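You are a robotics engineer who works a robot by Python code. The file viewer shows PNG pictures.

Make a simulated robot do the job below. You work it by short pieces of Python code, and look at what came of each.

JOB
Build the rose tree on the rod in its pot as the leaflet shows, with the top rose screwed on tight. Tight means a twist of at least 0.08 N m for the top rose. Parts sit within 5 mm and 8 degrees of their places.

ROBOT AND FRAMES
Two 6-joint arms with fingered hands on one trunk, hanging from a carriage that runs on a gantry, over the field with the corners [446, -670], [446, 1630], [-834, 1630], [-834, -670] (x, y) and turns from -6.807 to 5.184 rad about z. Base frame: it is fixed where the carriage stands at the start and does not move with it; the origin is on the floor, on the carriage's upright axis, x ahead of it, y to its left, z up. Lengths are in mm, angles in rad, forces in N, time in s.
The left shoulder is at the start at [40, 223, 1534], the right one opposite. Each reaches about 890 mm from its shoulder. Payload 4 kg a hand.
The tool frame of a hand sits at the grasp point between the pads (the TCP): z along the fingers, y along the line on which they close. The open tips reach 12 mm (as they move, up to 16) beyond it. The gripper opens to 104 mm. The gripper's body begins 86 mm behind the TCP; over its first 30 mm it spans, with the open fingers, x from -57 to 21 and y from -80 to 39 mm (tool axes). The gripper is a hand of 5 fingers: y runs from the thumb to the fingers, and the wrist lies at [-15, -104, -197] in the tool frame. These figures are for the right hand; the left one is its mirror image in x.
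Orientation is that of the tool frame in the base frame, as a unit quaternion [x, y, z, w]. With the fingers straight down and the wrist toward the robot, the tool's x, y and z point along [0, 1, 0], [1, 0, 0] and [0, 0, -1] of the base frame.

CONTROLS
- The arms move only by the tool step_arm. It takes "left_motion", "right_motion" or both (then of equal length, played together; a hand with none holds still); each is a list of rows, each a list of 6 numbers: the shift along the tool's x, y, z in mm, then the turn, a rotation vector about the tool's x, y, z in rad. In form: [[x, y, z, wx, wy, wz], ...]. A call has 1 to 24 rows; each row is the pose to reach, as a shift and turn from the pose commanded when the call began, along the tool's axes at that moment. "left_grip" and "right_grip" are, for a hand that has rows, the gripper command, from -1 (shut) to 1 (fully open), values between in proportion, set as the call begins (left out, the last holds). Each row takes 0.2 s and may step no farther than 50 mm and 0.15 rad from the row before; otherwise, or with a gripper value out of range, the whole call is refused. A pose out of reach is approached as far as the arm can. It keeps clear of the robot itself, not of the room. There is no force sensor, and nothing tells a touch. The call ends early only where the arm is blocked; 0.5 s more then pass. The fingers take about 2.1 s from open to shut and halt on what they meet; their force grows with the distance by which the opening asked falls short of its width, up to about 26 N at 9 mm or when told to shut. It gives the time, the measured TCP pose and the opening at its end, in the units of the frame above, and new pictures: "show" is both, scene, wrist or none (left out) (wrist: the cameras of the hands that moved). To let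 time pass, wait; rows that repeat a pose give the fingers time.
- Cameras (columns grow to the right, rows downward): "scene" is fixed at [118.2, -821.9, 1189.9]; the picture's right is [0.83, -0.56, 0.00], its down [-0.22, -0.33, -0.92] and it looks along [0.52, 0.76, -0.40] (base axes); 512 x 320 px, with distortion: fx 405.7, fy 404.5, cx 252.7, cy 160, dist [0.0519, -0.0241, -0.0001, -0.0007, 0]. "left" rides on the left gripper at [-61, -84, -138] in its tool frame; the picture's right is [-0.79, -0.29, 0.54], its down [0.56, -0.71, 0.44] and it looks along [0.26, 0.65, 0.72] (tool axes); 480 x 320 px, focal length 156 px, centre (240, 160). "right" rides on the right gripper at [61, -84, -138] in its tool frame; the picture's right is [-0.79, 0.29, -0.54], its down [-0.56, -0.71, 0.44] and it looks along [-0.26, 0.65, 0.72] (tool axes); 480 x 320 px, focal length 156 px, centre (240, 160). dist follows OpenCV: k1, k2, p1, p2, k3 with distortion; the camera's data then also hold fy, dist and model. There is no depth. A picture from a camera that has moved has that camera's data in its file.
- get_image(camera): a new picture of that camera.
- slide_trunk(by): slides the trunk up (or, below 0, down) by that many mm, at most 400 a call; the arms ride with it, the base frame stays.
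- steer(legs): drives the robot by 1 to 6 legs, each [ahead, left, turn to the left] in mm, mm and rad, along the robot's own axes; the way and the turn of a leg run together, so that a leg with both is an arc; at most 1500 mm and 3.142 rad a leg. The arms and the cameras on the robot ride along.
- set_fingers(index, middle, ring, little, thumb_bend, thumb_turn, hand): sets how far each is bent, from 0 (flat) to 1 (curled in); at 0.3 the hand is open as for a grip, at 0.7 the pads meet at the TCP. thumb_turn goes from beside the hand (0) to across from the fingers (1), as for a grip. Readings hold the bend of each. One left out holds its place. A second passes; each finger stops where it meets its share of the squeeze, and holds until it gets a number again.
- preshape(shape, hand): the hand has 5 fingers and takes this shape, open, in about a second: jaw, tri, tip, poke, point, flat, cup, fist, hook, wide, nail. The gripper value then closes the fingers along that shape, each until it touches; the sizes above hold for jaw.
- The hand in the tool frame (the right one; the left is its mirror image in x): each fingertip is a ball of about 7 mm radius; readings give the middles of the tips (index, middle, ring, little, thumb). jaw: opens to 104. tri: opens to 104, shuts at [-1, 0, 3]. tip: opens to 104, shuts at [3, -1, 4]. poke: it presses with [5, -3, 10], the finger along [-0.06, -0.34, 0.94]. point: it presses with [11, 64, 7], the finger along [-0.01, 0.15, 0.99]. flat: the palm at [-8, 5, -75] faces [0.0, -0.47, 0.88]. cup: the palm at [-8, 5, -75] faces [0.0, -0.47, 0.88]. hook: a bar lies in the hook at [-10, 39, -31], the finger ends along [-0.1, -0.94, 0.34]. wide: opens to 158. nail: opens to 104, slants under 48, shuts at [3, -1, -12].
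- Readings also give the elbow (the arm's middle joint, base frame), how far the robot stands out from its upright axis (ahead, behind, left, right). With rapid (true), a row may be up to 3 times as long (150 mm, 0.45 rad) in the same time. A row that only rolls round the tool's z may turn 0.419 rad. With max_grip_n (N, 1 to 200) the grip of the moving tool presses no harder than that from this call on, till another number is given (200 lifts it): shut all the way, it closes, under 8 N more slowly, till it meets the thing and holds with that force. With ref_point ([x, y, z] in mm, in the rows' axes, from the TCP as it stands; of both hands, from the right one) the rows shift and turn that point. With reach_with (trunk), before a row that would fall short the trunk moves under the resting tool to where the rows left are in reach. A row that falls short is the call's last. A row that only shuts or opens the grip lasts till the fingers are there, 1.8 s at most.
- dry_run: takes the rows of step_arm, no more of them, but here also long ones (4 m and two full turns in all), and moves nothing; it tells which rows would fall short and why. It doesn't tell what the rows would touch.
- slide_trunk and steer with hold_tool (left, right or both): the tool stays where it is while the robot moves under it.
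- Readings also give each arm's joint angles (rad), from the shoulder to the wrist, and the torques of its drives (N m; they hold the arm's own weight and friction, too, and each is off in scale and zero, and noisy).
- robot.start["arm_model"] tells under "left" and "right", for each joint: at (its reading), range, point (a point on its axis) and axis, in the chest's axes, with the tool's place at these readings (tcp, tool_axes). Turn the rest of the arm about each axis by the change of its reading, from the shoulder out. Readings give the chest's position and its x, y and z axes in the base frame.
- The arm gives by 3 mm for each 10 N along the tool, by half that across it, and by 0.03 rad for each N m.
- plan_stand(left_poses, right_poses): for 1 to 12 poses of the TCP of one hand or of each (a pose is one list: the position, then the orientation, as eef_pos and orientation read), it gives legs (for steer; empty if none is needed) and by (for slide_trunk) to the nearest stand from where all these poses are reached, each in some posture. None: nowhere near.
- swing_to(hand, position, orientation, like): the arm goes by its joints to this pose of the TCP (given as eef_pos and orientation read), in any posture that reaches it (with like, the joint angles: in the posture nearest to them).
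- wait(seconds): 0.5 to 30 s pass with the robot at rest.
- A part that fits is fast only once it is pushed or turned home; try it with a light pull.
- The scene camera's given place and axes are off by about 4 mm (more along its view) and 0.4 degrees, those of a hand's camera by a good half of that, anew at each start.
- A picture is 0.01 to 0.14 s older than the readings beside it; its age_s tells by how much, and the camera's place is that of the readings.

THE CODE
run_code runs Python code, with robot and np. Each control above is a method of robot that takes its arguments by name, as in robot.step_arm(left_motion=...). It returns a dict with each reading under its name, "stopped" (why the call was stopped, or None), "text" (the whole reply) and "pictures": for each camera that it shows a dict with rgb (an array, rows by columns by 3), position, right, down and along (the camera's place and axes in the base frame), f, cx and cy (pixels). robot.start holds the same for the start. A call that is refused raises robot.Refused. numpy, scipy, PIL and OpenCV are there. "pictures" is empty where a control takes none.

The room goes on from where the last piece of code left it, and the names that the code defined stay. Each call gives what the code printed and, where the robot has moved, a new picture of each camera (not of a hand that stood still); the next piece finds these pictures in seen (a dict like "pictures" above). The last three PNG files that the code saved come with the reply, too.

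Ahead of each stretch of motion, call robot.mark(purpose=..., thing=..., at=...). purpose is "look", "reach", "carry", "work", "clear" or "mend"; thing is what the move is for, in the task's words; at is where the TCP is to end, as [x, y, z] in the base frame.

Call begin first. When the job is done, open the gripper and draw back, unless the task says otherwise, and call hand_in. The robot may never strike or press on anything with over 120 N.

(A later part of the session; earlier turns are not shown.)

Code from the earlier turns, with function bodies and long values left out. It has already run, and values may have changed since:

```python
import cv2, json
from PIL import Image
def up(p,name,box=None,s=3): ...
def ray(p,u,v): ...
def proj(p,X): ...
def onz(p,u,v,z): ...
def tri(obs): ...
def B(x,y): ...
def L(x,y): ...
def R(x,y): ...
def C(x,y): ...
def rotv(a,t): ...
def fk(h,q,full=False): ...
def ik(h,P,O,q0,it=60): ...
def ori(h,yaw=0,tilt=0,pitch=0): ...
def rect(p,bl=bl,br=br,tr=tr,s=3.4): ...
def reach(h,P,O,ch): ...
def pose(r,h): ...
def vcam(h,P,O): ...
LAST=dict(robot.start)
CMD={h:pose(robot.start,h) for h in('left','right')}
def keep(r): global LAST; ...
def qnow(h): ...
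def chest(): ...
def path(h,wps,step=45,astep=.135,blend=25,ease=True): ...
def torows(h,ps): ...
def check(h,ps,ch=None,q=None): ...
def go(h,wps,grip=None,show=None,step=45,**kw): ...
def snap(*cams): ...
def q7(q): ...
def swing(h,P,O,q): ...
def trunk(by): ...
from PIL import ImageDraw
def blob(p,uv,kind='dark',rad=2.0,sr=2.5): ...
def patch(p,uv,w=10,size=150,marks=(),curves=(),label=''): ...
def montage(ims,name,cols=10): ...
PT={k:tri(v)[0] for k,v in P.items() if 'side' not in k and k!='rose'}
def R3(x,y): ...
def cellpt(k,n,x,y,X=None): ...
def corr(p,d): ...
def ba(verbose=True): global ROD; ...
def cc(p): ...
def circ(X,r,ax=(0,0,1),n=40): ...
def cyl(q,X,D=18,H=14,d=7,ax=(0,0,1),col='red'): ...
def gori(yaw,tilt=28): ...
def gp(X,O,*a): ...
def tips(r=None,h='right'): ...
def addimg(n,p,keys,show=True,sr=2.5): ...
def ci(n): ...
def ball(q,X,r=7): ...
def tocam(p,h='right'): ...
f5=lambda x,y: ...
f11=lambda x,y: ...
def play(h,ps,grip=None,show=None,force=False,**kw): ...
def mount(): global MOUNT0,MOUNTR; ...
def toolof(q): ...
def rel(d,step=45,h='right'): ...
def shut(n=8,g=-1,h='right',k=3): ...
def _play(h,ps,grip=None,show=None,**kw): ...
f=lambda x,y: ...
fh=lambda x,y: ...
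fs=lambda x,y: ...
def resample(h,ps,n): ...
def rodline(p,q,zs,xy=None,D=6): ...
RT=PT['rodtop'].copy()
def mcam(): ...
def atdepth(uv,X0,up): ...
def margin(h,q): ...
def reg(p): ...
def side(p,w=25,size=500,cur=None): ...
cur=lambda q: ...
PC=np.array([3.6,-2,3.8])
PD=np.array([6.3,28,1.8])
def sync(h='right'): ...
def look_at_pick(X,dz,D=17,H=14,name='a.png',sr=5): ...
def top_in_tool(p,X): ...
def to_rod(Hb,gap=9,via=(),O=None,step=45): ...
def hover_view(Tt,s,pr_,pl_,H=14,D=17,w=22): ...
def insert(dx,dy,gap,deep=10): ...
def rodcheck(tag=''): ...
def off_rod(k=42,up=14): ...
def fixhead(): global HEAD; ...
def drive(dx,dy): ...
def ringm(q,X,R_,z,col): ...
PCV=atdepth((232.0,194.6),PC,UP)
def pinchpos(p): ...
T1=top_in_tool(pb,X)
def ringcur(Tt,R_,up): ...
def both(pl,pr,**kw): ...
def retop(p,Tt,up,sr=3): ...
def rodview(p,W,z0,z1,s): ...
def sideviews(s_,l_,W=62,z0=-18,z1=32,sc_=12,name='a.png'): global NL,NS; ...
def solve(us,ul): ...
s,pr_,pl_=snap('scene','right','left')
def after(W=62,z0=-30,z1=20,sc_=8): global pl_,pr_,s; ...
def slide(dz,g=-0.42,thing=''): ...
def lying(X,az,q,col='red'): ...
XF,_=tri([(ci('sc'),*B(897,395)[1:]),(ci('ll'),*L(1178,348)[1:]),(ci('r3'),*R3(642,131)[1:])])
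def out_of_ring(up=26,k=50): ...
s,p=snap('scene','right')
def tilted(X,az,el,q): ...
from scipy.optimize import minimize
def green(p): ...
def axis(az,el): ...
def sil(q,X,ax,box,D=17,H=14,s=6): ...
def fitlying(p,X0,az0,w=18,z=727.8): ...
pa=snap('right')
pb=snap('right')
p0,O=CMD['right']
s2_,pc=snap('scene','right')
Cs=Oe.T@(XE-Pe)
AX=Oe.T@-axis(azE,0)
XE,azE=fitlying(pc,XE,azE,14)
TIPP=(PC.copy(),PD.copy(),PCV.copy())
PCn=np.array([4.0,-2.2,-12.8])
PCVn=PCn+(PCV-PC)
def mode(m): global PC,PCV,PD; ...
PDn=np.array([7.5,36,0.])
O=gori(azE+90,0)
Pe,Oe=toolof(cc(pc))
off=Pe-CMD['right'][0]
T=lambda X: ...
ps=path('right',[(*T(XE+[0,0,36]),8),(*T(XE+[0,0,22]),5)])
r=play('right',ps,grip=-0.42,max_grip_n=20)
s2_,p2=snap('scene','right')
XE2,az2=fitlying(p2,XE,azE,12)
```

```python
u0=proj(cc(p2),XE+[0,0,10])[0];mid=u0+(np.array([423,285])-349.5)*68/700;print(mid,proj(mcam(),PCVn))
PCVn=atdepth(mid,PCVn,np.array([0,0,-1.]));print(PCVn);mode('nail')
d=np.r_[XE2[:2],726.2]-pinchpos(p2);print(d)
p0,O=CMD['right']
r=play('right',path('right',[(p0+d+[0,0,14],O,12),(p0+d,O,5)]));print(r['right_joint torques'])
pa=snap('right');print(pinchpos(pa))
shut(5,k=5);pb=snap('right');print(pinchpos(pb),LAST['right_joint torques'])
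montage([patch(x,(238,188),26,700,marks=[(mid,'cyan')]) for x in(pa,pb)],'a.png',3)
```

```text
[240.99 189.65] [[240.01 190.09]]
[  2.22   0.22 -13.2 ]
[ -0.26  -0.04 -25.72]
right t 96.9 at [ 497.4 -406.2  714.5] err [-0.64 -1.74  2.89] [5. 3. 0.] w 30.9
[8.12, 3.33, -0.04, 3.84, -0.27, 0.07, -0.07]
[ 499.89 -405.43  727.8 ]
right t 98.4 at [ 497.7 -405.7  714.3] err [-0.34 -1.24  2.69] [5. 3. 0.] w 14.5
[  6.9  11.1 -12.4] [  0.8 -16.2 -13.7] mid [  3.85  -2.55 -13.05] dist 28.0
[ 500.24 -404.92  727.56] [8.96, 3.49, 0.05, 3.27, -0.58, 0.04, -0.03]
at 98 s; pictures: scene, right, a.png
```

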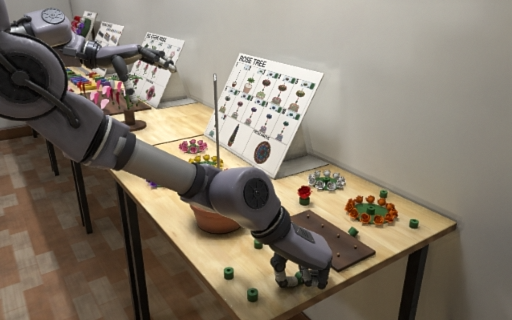

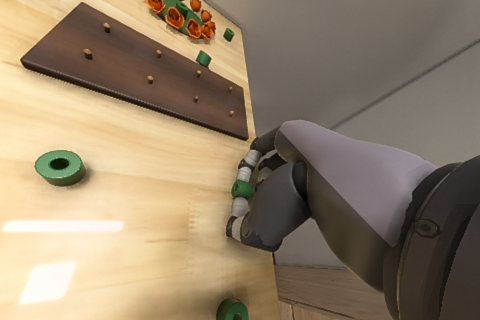

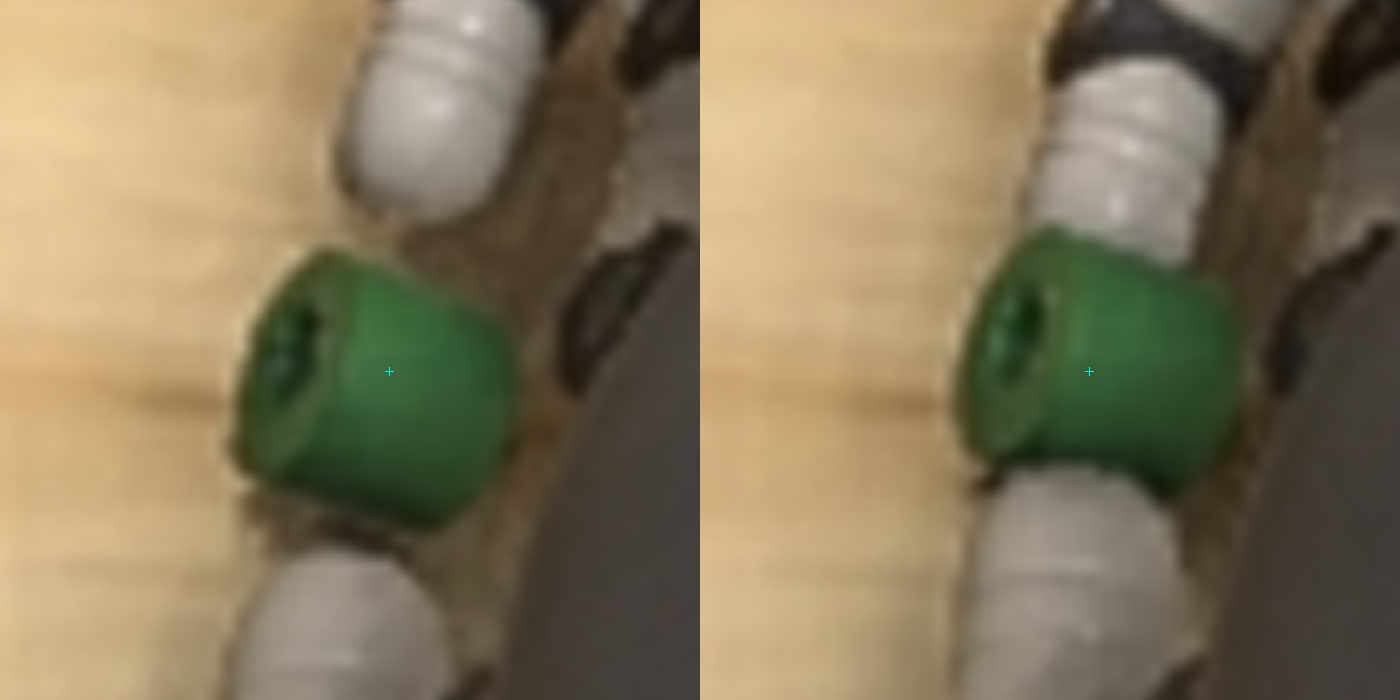

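```python
robot.mark(purpose='carry',thing='spacer 2',at=[483,-153,880])
r=play('right',rel([0,0,32],8));pc=snap('right');print(r['right_fingertips'])
def fit_inhand(p,C0,ax0,e1,e2,nrm,w=14):
    "centre moves along e1,e2; axis turns about nrm; pixels of the fingers are left out"
    m=mcam();u=proj(m,C0)[0].astype(int);box=np.array([u[0]-w,u[1]-w,u[0]+w,u[1]+w]);G=green(p)[box[1]:box[3],box[0]:box[2]]
    a=p['rgb'].astype(float)[box[1]:box[3],box[0]:box[2]];grey=(np.abs(a[...,0]-a[...,2])/(a.sum(2)+10)<.045)&(G<.6);Wt=1-cv2.dilate(grey.astype(np.uint8),np.ones((2,2),np.uint8))
    un=lambda x:(C0+x[0]*np.array(e1)+x[1]*np.array(e2),rotv(np.array(nrm,float),np.radians(x[2]))@ax0)
    f=lambda x:(Wt*(sil(m,*un(x),box)-G)**2).sum()
    r=minimize(f,np.zeros(3),method='Nelder-Mead',options=dict(initial_simplex=np.vstack([np.zeros(3),np.diag([2,2,8.])]),xatol=.05));print(r.x,r.fun);return un(r.x)
Cs,AX=fit_inhand(pc,PCVn.copy(),gori(0,0).T@[0,1,0],[1,0,0],[0,1,0],[0,0,1]);print(Cs,AX,gori(0,0).T@[0,1,0])
patch(pc,(238,188),22,700,curves=cyl(mcam(),Cs+7*AX,17,14,ax=AX)).save('a.png')
```

```text
right t 99.7 at [ 495.8 -405.9  742.5] err [-2.24 -1.44 -1.11] [2. 8. 0.] w 11.2
[[7.8, 10.1, -11.9], [-10.6, -3.4, -57.4], [-27.5, -6.2, -64.2], [-43.4, -7.9, -68.7], [-0.1, -16.4, -13.5]]
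[-0.73  0.29  0.13] 4.256269941387353
[  1.49   0.51 -13.2 ] [ 0.98 -0.2   0.  ] [ 0.98 -0.2   0.  ]
at 100 s; pictures: scene, right, a.png
```

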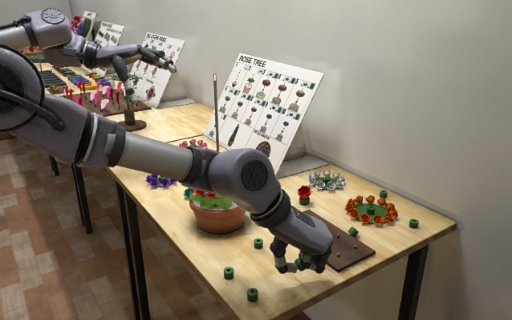

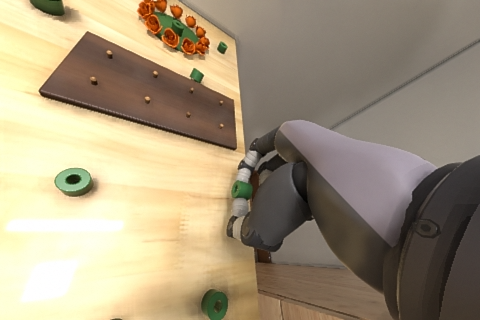

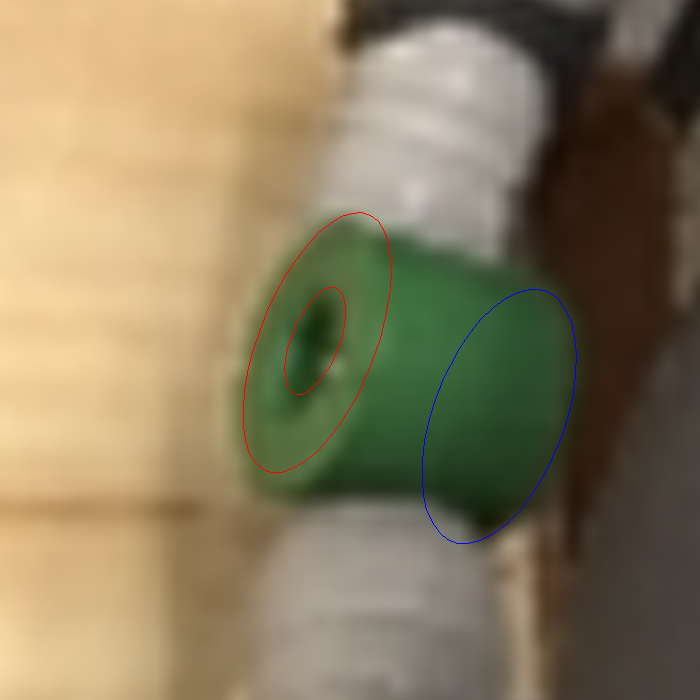

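```python
sync();OT=gori(18,90);UP=OT.T@[0,0,1];print(UP);Tt=Cs+7*UP;Hb=Cs-7*UP
ps=to_rod(Hb,gap=10,O=OT,via=[gp([505,-380,850],gori(-3,28)),gp([500,-300,980],gori(10,68)),gp([492,-230,1055],OT)]);print(len(ps),check('right',ps))
t=robot.dry_run(right_motion=torows('right',ps))['text'];print(t[:100]);assert 'fall short' not in t
r=play('right',ps)
def hover(W=30,z0=-16,z1=34,sc_=12):
    global s,pr_,pl_
    s,pr_,pl_=snap('scene','right','left')
    Pe,Oe=toolof(cc(pr_));print('own',Pe+Oe@Hb-RT);Pp,Oo=pose(LAST,'right');print('reading',Pp+Oo@Hb-RT)
    sideviews(s,pl_,W,z0,z1,sc_)
    q=cc(pr_);patch(pr_,(233,200),40,640,curves=cyl(mcam(),Tt,17,np.linalg.norm(Tt-Hb),ax=UP)+[(proj(q,np.array([RT,RT-[0,0,200]])),'cyan')]).save('b.png')
hover()
```

```text
[ 0.98 -0.2  -0.  ]
17 (0.53, 0.3, array([ 0.16,  0.36,  1.58,  1.74, -1.27,  0.39]))
every row is in reach
right fingertips at the last pose, as now bent (base frame): [[498.0, -149.0, 
right t 103.6 at [ 481.6 -141.4 1056. ] err [ 3.02 -0.72  1.84] [ 5.  9. -3.] w 11.2
own [ 3.64 -1.34 14.47]
reading [ 2.93 -0.71 11.73]
centre px 360 px/mm 12 tip row 408
at 104 s; pictures: scene, right, a.png, b.png
```

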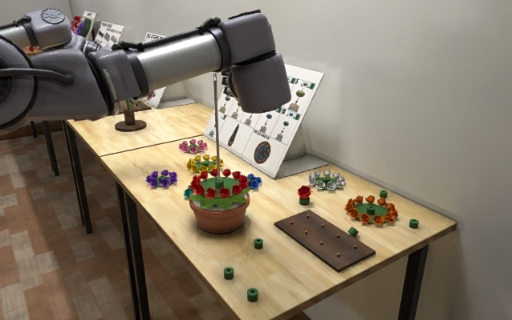

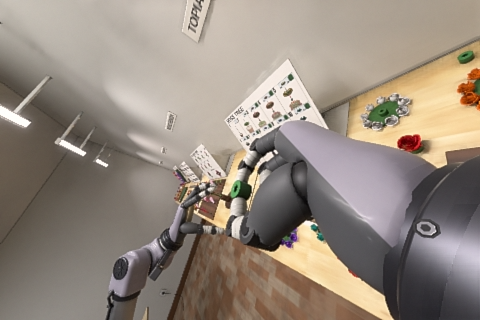

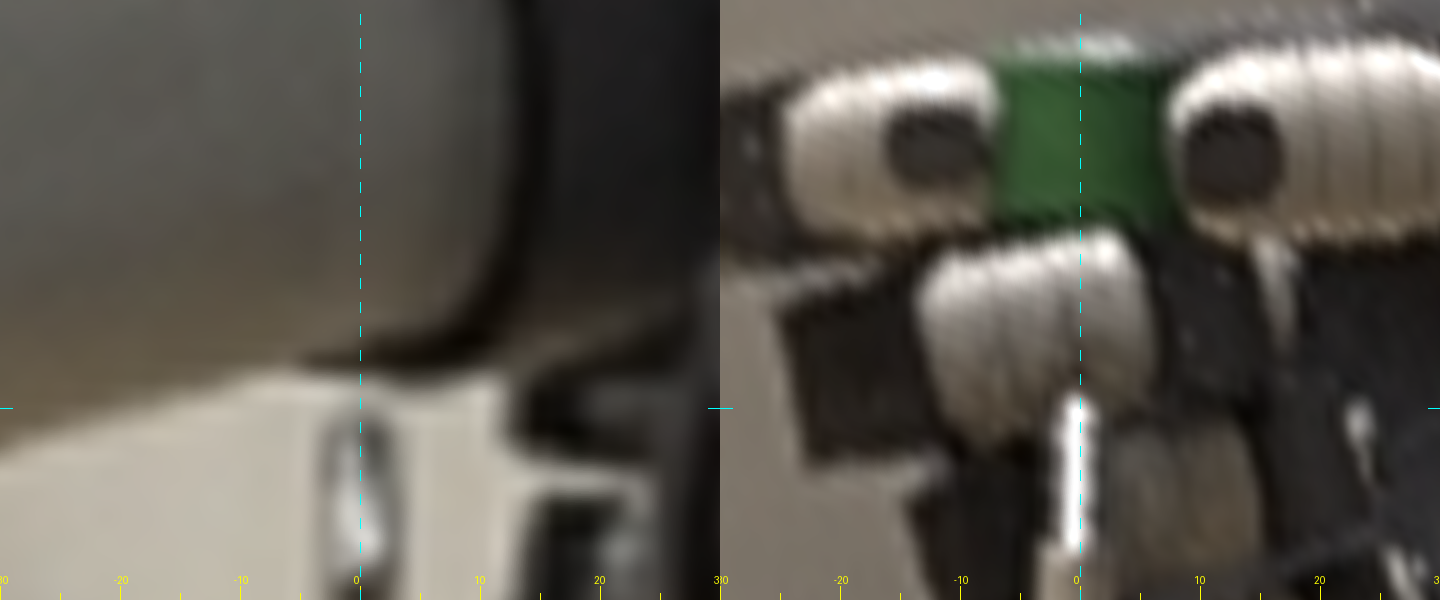

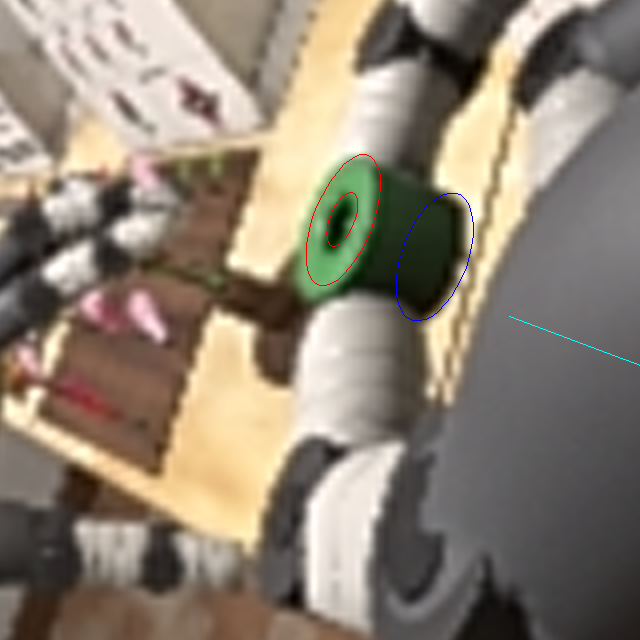

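```python
r=play('right',rel([-1,2.8,-10],6))
hover()
def ownview(p,W=22,z0=-16,z1=24,s_=16):
    "hand camera, rectified about the vertical through the held part's bottom"
    q=cc(p);Pe,Oe=toolof(q);Xb=Pe+Oe@Hb;c=q['position'];v=(Xb-c)[:2];Ld=np.linalg.norm(v);a0=np.arctan2(v[1],v[0])
    u=(np.arange(int(2*W*s_))+.5)/s_-W;z=z1-(np.arange(int((z1-z0)*s_))+.5)/s_;U,Z=np.meshgrid(u,z);n=np.array([np.sin(a0),-np.cos(a0)])
    X=np.stack([Xb[0]+U*n[0],Xb[1]+U*n[1],Xb[2]+Z],-1);uv=proj(q,X.reshape(-1,3)).reshape(*U.shape,2).astype(np.float32)
    im=Image.fromarray(cv2.remap(p['rgb'],uv[...,0],uv[...,1],cv2.INTER_CUBIC));d=ImageDraw.Draw(im)
    for zz in np.arange(z0,z1,2.): d.line([W*s_,(z1-zz)*s_,W*s_,(z1-zz-.8)*s_],fill='cyan')
    print('own view centre',W*s_,'px/mm',s_,'bottom row',z1*s_,'n',n);return im,n
im,NO=ownview(pr_);im.save('b.png')
```

```text
right t 104.5 at [ 481.9 -138.4 1046.8] err [ 4.32 -0.52  2.64] [ 4. 10. -4.] w 11.2
own [3.19 1.25 2.45]
reading [3.21 2.28 2.54]
centre px 360 px/mm 12 tip row 408
own view centre 352 px/mm 16 bottom row 384 n [ 0.99 -0.17]
at 104 s; pictures: scene, right, a.png, b.png
```

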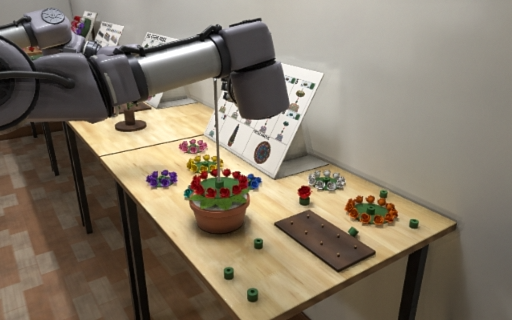

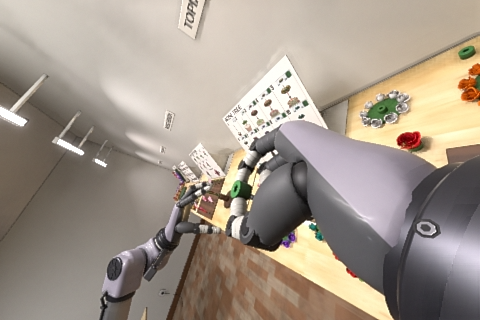

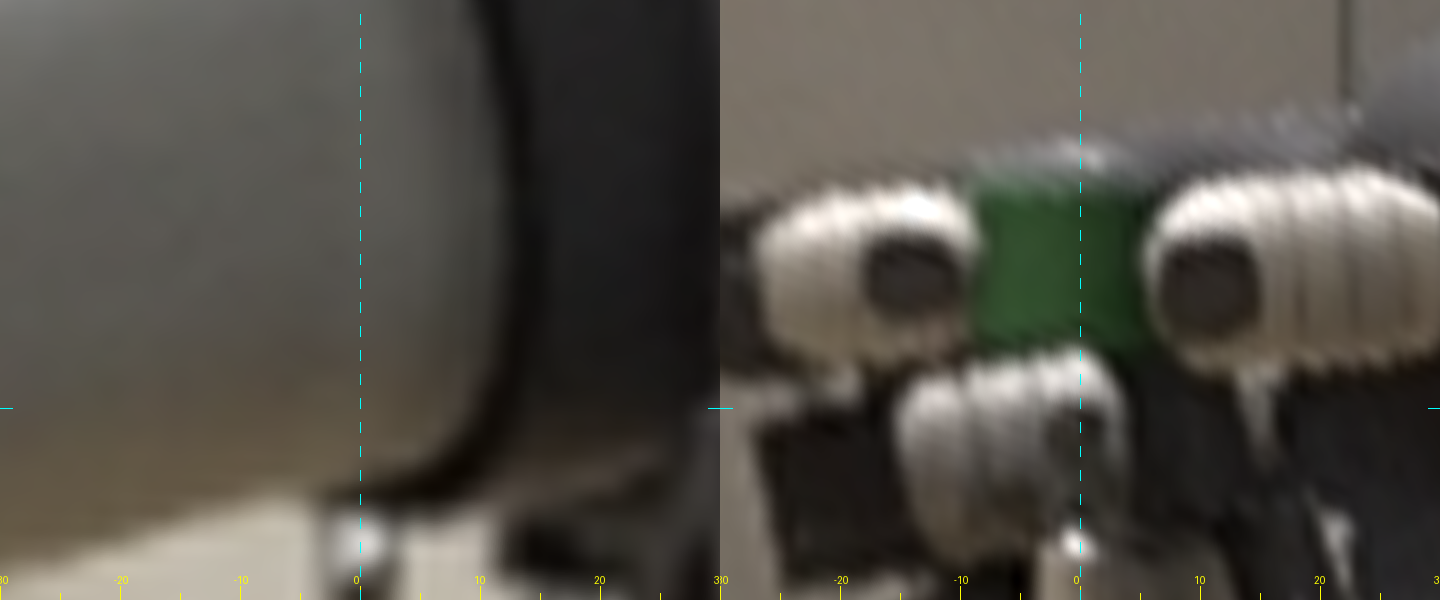

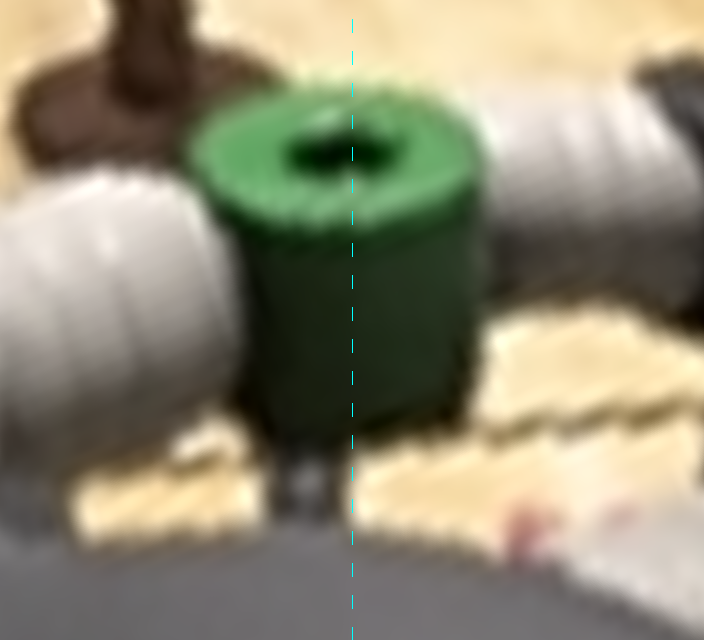

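```python
insert(-2.0,0.8,4.2,12)
hover(z0=-26,z1=24);im,NO=ownview(pr_,z0=-12,z1=28);im.save('b.png')
```

```text
right t 105.8 at [ 480.2 -136.6 1030.2] err [4.62 0.48 2.24] [ 4. 10. -2.] w 11.1
[10.63, 5.48, 0.02, 6.58, 1.02, 0.05, -0.1]
own [  1.86   3.83 -13.07]
reading [  1.54   4.09 -14.06]
centre px 360 px/mm 12 tip row 288
own view centre 352 px/mm 16 bottom row 448 n [ 0.98 -0.17]
at 106 s; pictures: scene, right, a.png, b.png
```

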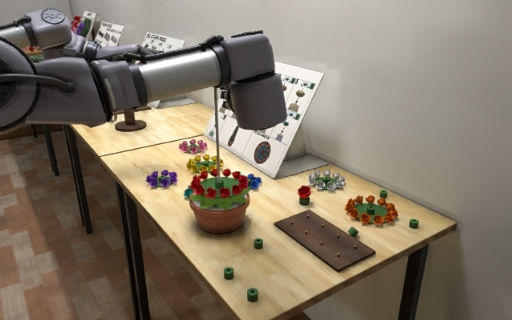

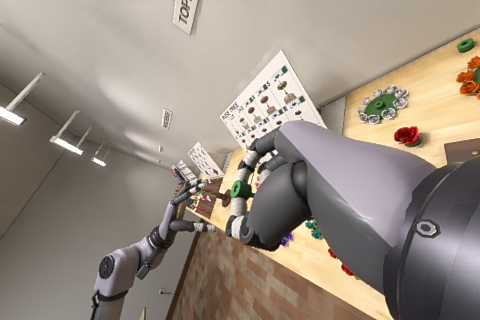

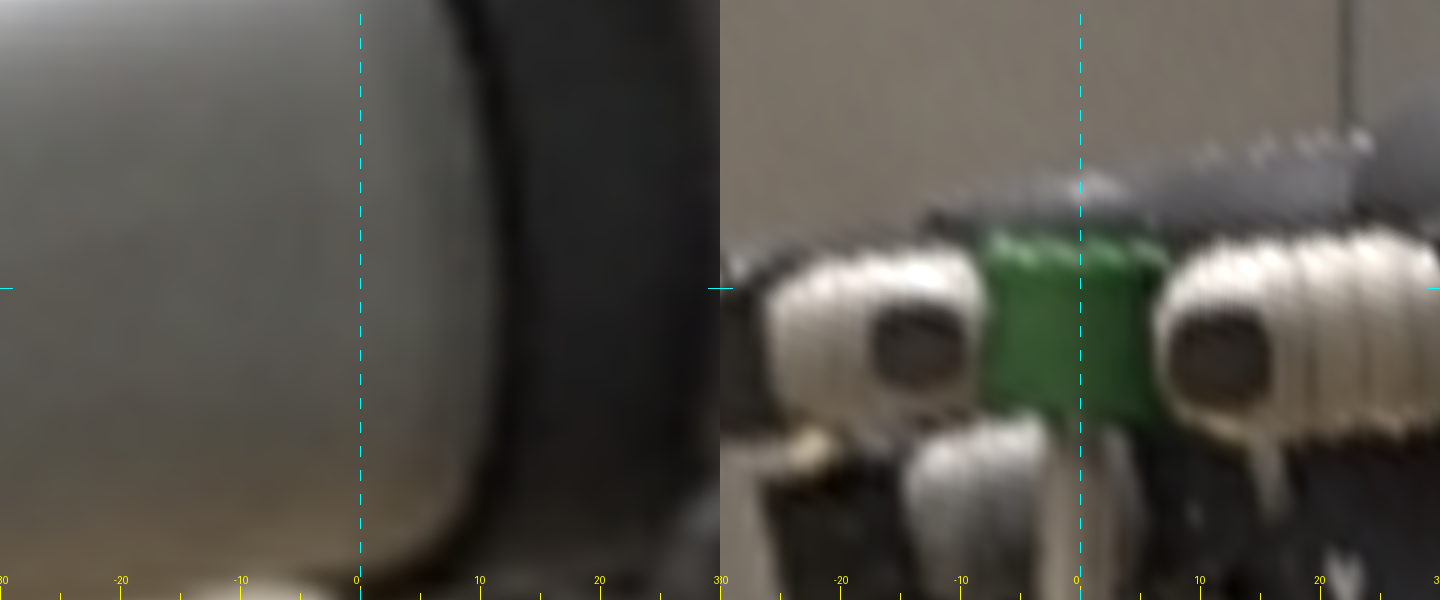

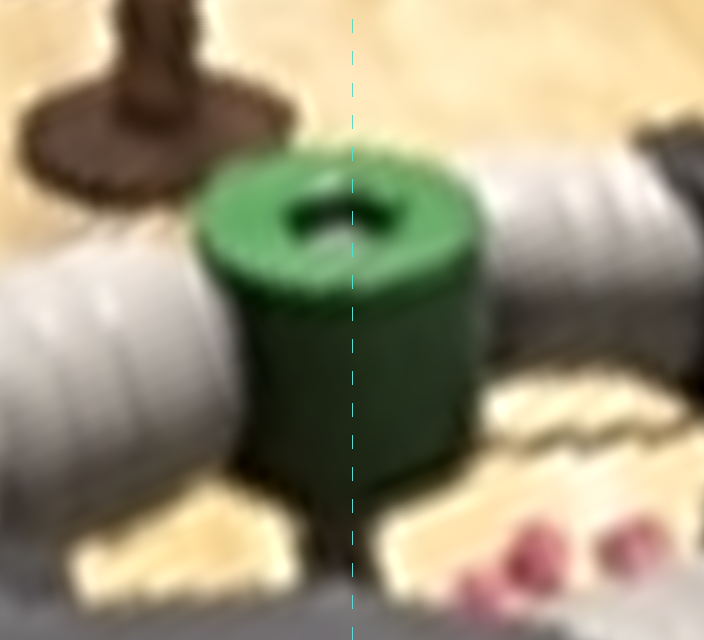

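```python
p0,O=CMD['right'];r=play('right',path('right',[(p0+[0,0,-15],O,15),(p0+[0,0,-120],O,36),(p0+[0,0,-137],O,17)]))
robot.mark(purpose='clear',thing='spacer 2',at=[500,-200,905])
r=keep(robot.preshape(shape='tip',hand='right'));mode('tip')
s_,l_=snap('scene','left')
montage([rodview(p,70,-260,-110,5)[0] for p in(l_,s_)],'a.png',2)
for cx,cy in((120,0),(160,0),(200,0),(240,0),(280,0),(200,-60),(280,-60)):
    print(cx,cy,{k:[round(float(reach('right',gp(PT[k]-[0,0,2],gori(y,22))[0],gori(y,22),chest()+[cx,cy,0])[0]),2) for y in(0,15,30)] for k in('orange','white','spG','spH')})
```

```text
right t 107.3 at [ 480.2 -137.1  894.8] err [ 4.62 -0.02  3.84] [ 6.  7. -1.] w 9.6
120 0 {'orange': [-1.0, -1.0, -1.0], 'white': [-1.0, -1.0, -1.0], 'spG': [-1.0, -1.0, -1.0], 'spH': [-1.0, -1.0, -1.0]}
160 0 {'orange': [-1.0, -1.0, -1.0], 'white': [-1.0, -1.0, -1.0], 'spG': [-1.0, -1.0, -1.0], 'spH': [-1.0, -1.0, -1.0]}
200 0 {'orange': [-1.0, -1.0, -1.0], 'white': [-1.0, -1.0, -1.0], 'spG': [-1.0, -1.0, -1.0], 'spH': [-1.0, -1.0, -1.0]}
240 0 {'orange': [0.42, 0.23, -1.0], 'white': [0.16, 0.29, -1.0], 'spG': [-1.0, -1.0, -1.0], 'spH': [-1.0, -1.0, -1.0]}
280 0 {'orange': [0.45, 0.61, 0.29], 'white': [0.14, 0.27, 0.37], 'spG': [-1.0, -1.0, -1.0], 'spH': [-1.0, -1.0, -1.0]}
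200 -60 {'orange': [0.31, -1.0, -1.0], 'white': [-1.0, -1.0, -1.0], 'spG': [-1.0, -1.0, -1.0], 'spH': [-1.0, -1.0, -1.0]}
280 -60 {'orange': [0.44, 0.59, 0.57], 'white': [-0.07, 0.05, 0.16], 'spG': [0.24, -1.0, -1.0], 'spH': [0.43, -1.0, -1.0]}
at 108 s; pictures: scene, right, a.png
```

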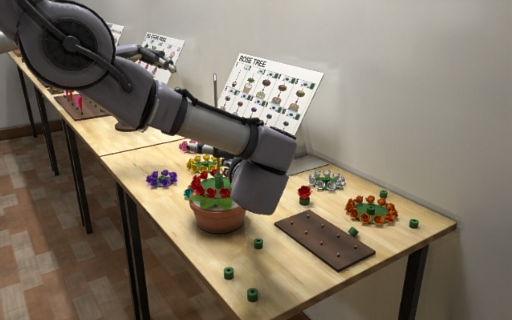

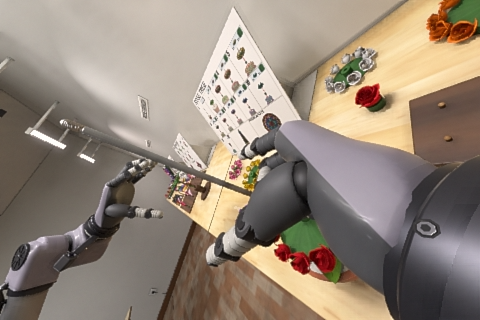

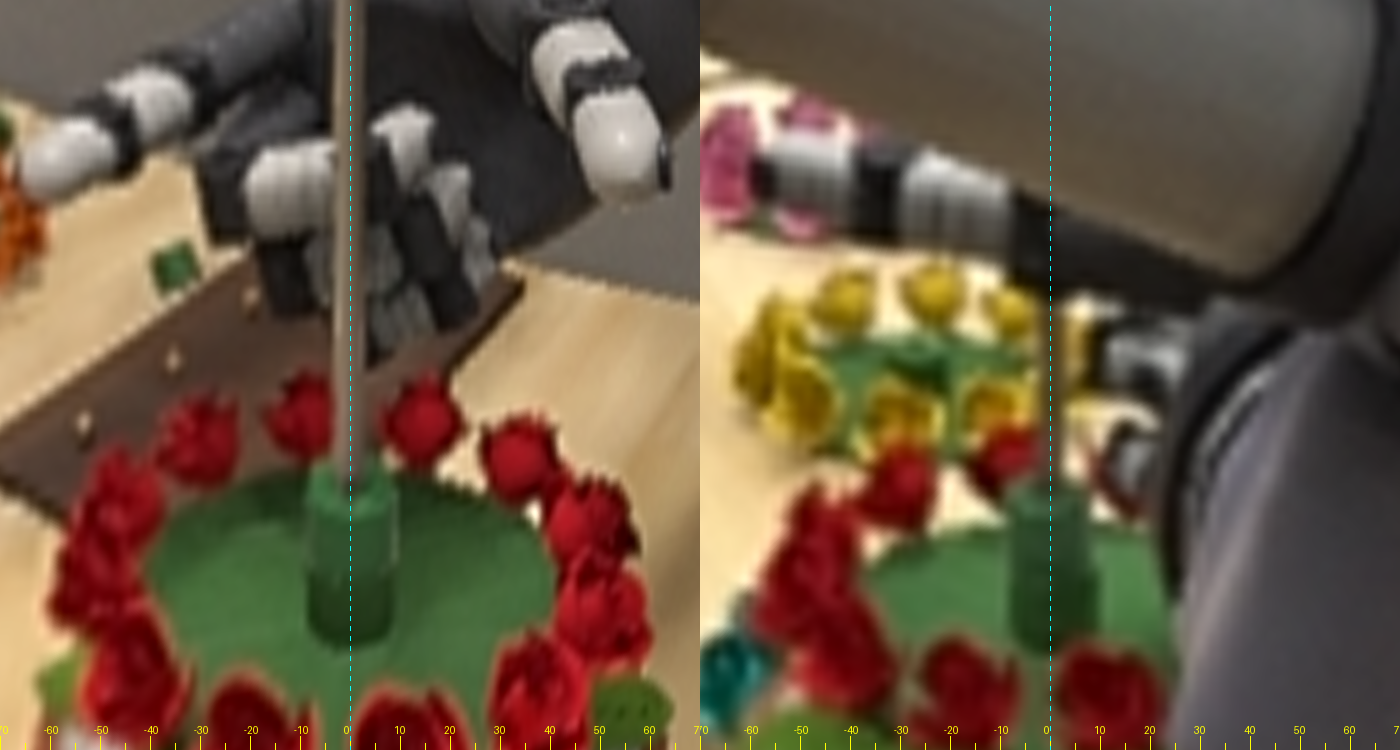

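```python
def armpts(h,q,ch):
    P_,O_,pts,ax=fk(h,q,True);return pts+ch
def rodclear(q,ch):
    pts=armpts('right',q,ch);seg=np.vstack([np.linspace(pts[1],pts[2],10),np.linspace(pts[2],pts[4],10)])
    z=np.clip(seg[:,2],780,RT[2]);return np.sqrt(((seg[:,:2]-RT[:2])**2).sum(1)+(seg[:,2]-z)**2).min()
for k in('orange','white','spG','spH'):
    res=[]
    for cx in range(160,380,20):
        for cy in(-120,-80,-40,0,40,80):
            for y in(-45,-30,-15,0,15):
                for dz in(0,):
                    ch=np.array([cx,cy,1409.+dz]);m_,q=reach('right',gp(PT[k]-[0,0,2],gori(y,22))[0],gori(y,22),ch)
                    if m_>0.22: res.append((cx,cy,y,round(float(m_),2),round(float(rodclear(q,ch)))))
        if len(res)>9: break
    print(k,PT[k],res)
print(LAST['stands out'])
```

```text
orange [ 776.59 -313.33  734.55] [(200, -120, 0, 0.28, 192), (200, -80, 0, 0.31, 180), (200, -40, 0, 0.31, 169), (220, -120, 0, 0.3, 190), (220, -120, 15, 0.43, 212), (220, -80, -30, 0.24, 141), (220, -80, -15, 0.24, 157), (220, -80, 0, 0.36, 178), (220, -80, 15, 0.38, 200), (220, -40, -45, 0.31, 108), (220, -40, -30, 0.22, 127), (220, -40, -15, 0.26, 144), (220, -40, 0, 0.38, 167), (220, 0, -45, 0.32, 95), (220, 0, -15, 0.26, 131), (220, 0, 0, 0.39, 154), (220, 40, -45, 0.26, 82), (220, 40, -15, 0.26, 118), (220, 80, -15, 0.25, 108)]
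white [ 800.08 -147.98  734.48] [(220, 40, 0, 0.27, 42), (220, 80, 0, 0.3, 39), (240, 0, 15, 0.27, 73), (240, 40, 0, 0.29, 30), (240, 40, 15, 0.41, 65), (240, 80, -30, 0.23, 25), (240, 80, -15, 0.23, 17), (240, 80, 0, 0.35, 23), (240, 80, 15, 0.35, 65), (260, 0, 15, 0.26, 64), (260, 40, 0, 0.28, 26), (260, 40, 15, 0.41, 55), (260, 80, -30, 0.23, 26), (260, 80, -15, 0.27, 13), (260, 80, 0, 0.39, 16), (260, 80, 15, 0.53, 49)]
spG [ 864.5  -275.58  733.35] [(280, -80, 0, 0.25, 165), (280, -40, 0, 0.26, 156), (300, -120, 15, 0.3, 199), (300, -80, 0, 0.31, 152), (300, -80, 15, 0.33, 188), (300, -40, 0, 0.34, 140), (300, -40, 15, 0.23, 187), (300, 0, -45, 0.3, 79), (300, 0, -15, 0.23, 102), (300, 0, 0, 0.36, 132), (300, 40, -45, 0.28, 67), (300, 40, -15, 0.24, 94), (300, 40, 0, 0.3, 134), (300, 80, -45, 0.22, 64), (300, 80, -15, 0.23, 96)]
spH [ 810.41 -398.61  733.37] [(240, -120, -45, 0.25, 191), (240, -120, 0, 0.34, 244), (240, -80, -45, 0.23, 176), (240, -80, -15, 0.22, 205), (260, -120, -45, 0.33, 188), (260, -120, -30, 0.23, 203), (260, -120, -15, 0.27, 219), (260, -120, 0, 0.39, 241), (260, -120, 15, 0.28, 268), (260, -80, -45, 0.32, 172), (260, -80, -15, 0.27, 204), (260, -80, 0, 0.4, 227), (260, -40, -45, 0.26, 156), (260, -40, -15, 0.27, 189), (260, -40, 0, 0.26, 221), (260, 0, -15, 0.26, 179)]
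[547.0, 94.0, 294.0, 410.0]
at 108 s; pictures: none, as the robot has not moved
```

```python
sync();X=PT['orange'].copy();O=gori(5,22);dv=np.array([235,-20,0.]);p0,O1=CMD['right']
robot.mark(purpose='reach',thing='orange ring',at=X.tolist())
ps=path('right',[(p0-45*O1[:,2]+[0,0,8],O1,30),gp([525,-260,880],gori(12,60)),gp(X-dv+[0,0,60],O)]);print(len(ps),check('right',ps))
r=play('right',ps,grip=-0.44,max_grip_n=20)
drive(*dv[:2])
def spot(X,w=45,rad=2.6,sr=5):
    p=snap('right');q=cc(p);uv=proj(q,X)[0];b=blob(p,uv,'dark',rad,sr);Xm=onz(q,*b,X[2]);print('spot',Xm,'pinch',pinchpos(p))
    patch(p,uv,w,700,curves=cyl(q,Xm,17,13)).save('a.png');return Xm,p
Xm,p=spot(X)
patch(p,proj(cc(p),XF)[0],14,500).save('b.png')
```

```text
11 (-1.0, 2.66, array([ 0.27,  0.35,  0.79, -2.06,  0.6 , -3.  ]))
Traceback (most recent call last):
  File "code80", line 4, in <module>
    r=play('right',ps,grip=-0.44,max_grip_n=20)
  File "code24", line 4, in play
    if m[0]<0 and not force: raise RuntimeError('unreachable %s'%(m,))
                             ^^^^^^^^^^^^^^^^^^^^^^^^^^^^^^^^^^^^^^^^^
RuntimeError: unreachable (-1.0, 2.66, array([ 0.27,  0.35,  0.79, -2.06,  0.6 , -3.  ]))
at 108 s; pictures: none, as the robot has not moved
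```

```python
ps=path('right',[(p0-45*O1[:,2]+[-6,0,12],O1,30),gp([495,-255,885],gori(8,55)),gp(X-dv+[0,0,60],O)]);print(len(ps),check('right',ps))
r=play('right',ps,grip=-0.44,max_grip_n=20)
drive(*dv[:2])
def spot(X,w=45,rad=2.6,sr=5):
    p=snap('right');q=cc(p);uv=proj(q,X)[0];b=blob(p,uv,'dark',rad,sr);Xm=onz(q,*b,X[2]);print('spot',Xm,'pinch',pinchpos(p))
    patch(p,uv,w,700,curves=cyl(q,Xm,17,13)).save('a.png');return Xm,p
Xm,p=spot(X)
patch(p,proj(cc(p),XF)[0],20,500).save('b.png')
```

```text
11 (0.25, 0.26, array([ 0.23,  0.19,  1.15,  0.57, -0.75, -0.  ]))
right t 113.1 at [ 539.9 -299.7  794.3] err [-3.05 -1.37 -2.4 ] [-1.  9. -4.] w 28.8
steer 115.3 [229.8, -22.1, -0.002] [229.7, -18.0, 1409.5] -0.0001 [771.5, -317.8, 792.9]
spot [ 774.15 -319.71  734.55] pinch [ 772.22 -313.7   790.55]
at 115 s; pictures: scene, right, left, a.png, b.png
```

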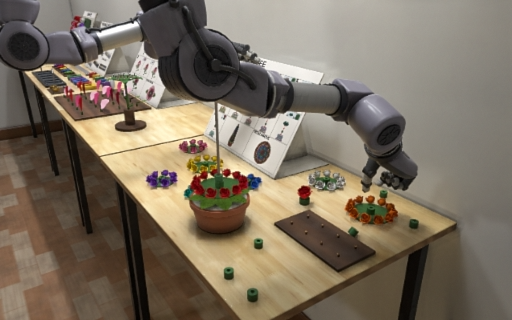

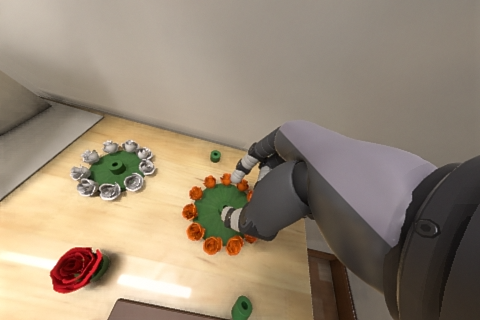

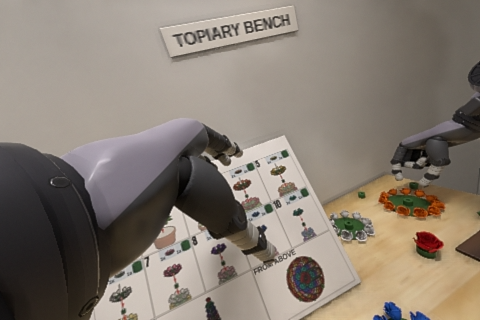

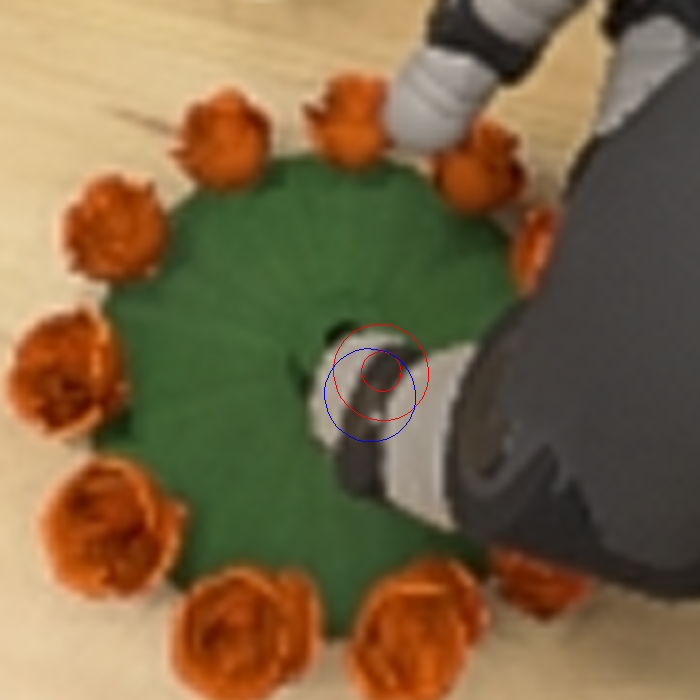

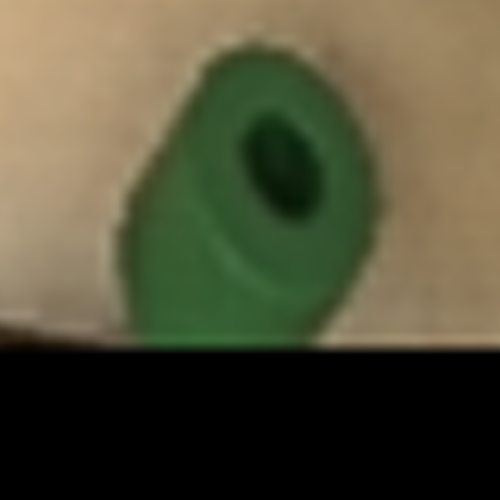

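```python
lf=snap('left');Image.fromarray(rect(cc(lf))).save('b.png')
uv=proj(cc(p),X)[0]+(np.array([345,338])-349.5)*90/700;Xm=onz(cc(p),*uv,X[2]);print(Xm)
def descend(Xm,p,dz=1.5,O=None):
    d=Xm-[0,0,dz]-pinchpos(p);p0,O=CMD['right']
    return play('right',path('right',[(p0+d+[0,0,20],O,22),(p0+d,O,10)]))
r=descend(Xm,p,1.2);d,p=look_at_pick(Xm,2.0,H=13);print(r['right_joint torques'])
```

```text
[ 778.43 -312.09  734.55]
right t 116.6 at [ 776.8 -316.8  735.5] err [-0.91 -0.61 -0.2 ] [ 1.  8. -1.] w 28.8
top [ 778.62 -313.48  734.55] pinch [ 777.74 -313.47  735.13] shift [ 0.89 -0.02 -2.58] along 0.88 left -0.09
[13.38, 3.5, 0.03, 5.95, -0.34, 0.48, -0.03]
at 117 s; pictures: scene, right, b.png, a.png
```

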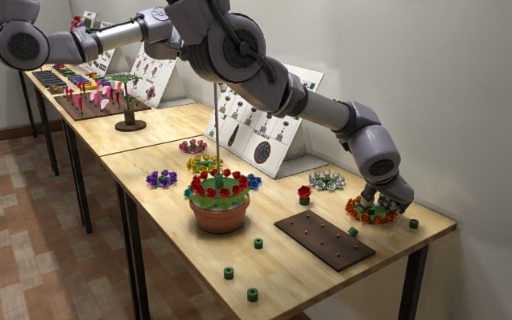

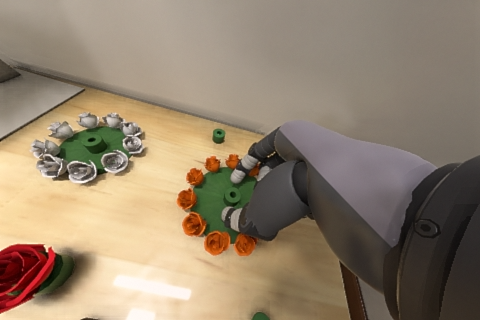

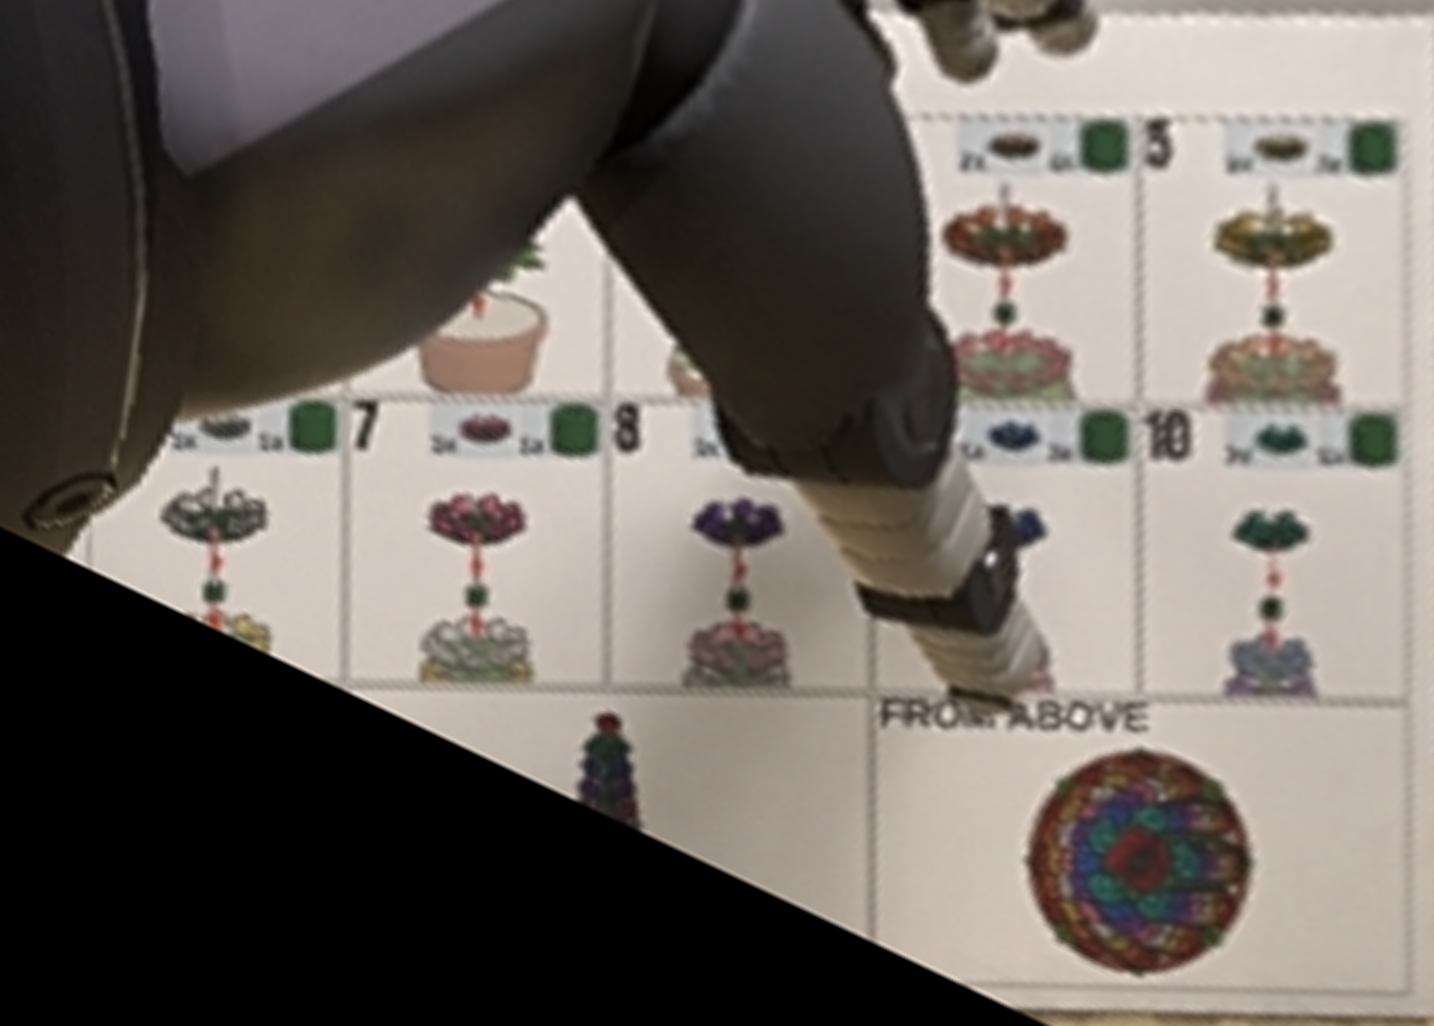

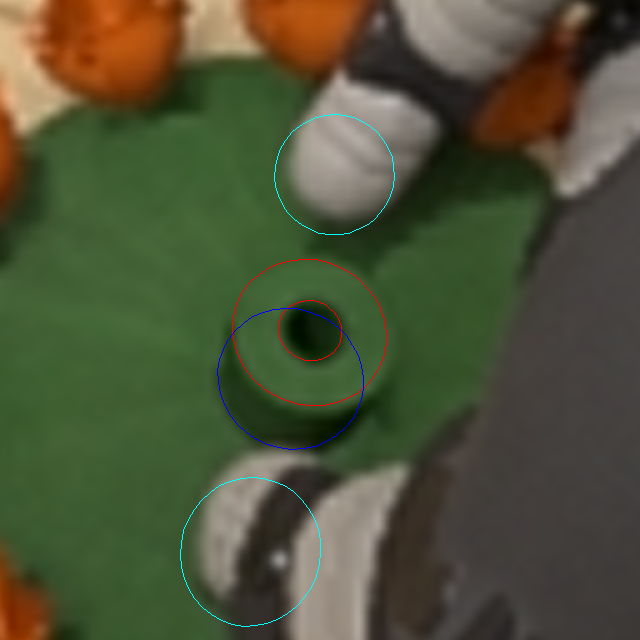

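```python
def grab(d,X,thing,at,H=15,R_=None,n=8):
    global T1,Tt,Hb,UP,pb,pc
    if np.linalg.norm(d)>.7: play('right',rel(d))
    shut(n,k=4);pb=snap('right');print('pinch',pinchpos(pb))
    UP=CMD['right'][1].T@[0,0,1];T1=top_in_tool(pb,X);print('top in tool',T1,'above pinch',round((T1-PCV)@UP,1))
    robot.mark(purpose='carry',thing=thing,at=at)
    p0,O=CMD['right'];r=play('right',[(p0+[0,0,z],O) for z in(6,16,32)]);pc=snap('right');Tt=retop(pc,T1,UP);Hb=Tt-H*UP;print('after lift',Tt)
    w=65 if R_ else 22
    montage([patch(p,(228,198) if R_ else (232,194),w,650,curves=ringcur(T1,R_,UP) if R_ else cyl(mcam(),T1,17,H,ax=UP)) for p in(pb,pc)],'a.png')
grab([0.6,0,-2.4],Xm,'orange ring',[483,-153,846],R_=48)
```

```text
right t 117.0 at [ 777.5 -316.6  735.2] err [-0.81 -0.41  1.9 ] [-0. 10. -3.] w 28.8
right t 119.0 at [ 777.5 -316.6  735.3] err [-0.81 -0.41  2.  ] [-0. 10. -3.] w 10.5
[ 6.1 10.5  4. ] [ -0.3 -13.3   3. ] mid [ 2.9 -1.4  3.5] dist 24.7
pinch [ 777.46 -314.06  732.63]
top in tool [2.98 0.04 1.43] above pinch 1.9
right t 120.1 at [ 779.2 -317.8  767.5] err [ 0.89 -1.61  2.2 ] [-0. 10. -3.] w 10.5
after lift [ 3.07 -0.21  1.47]
at 120 s; pictures: scene, right, a.png
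```

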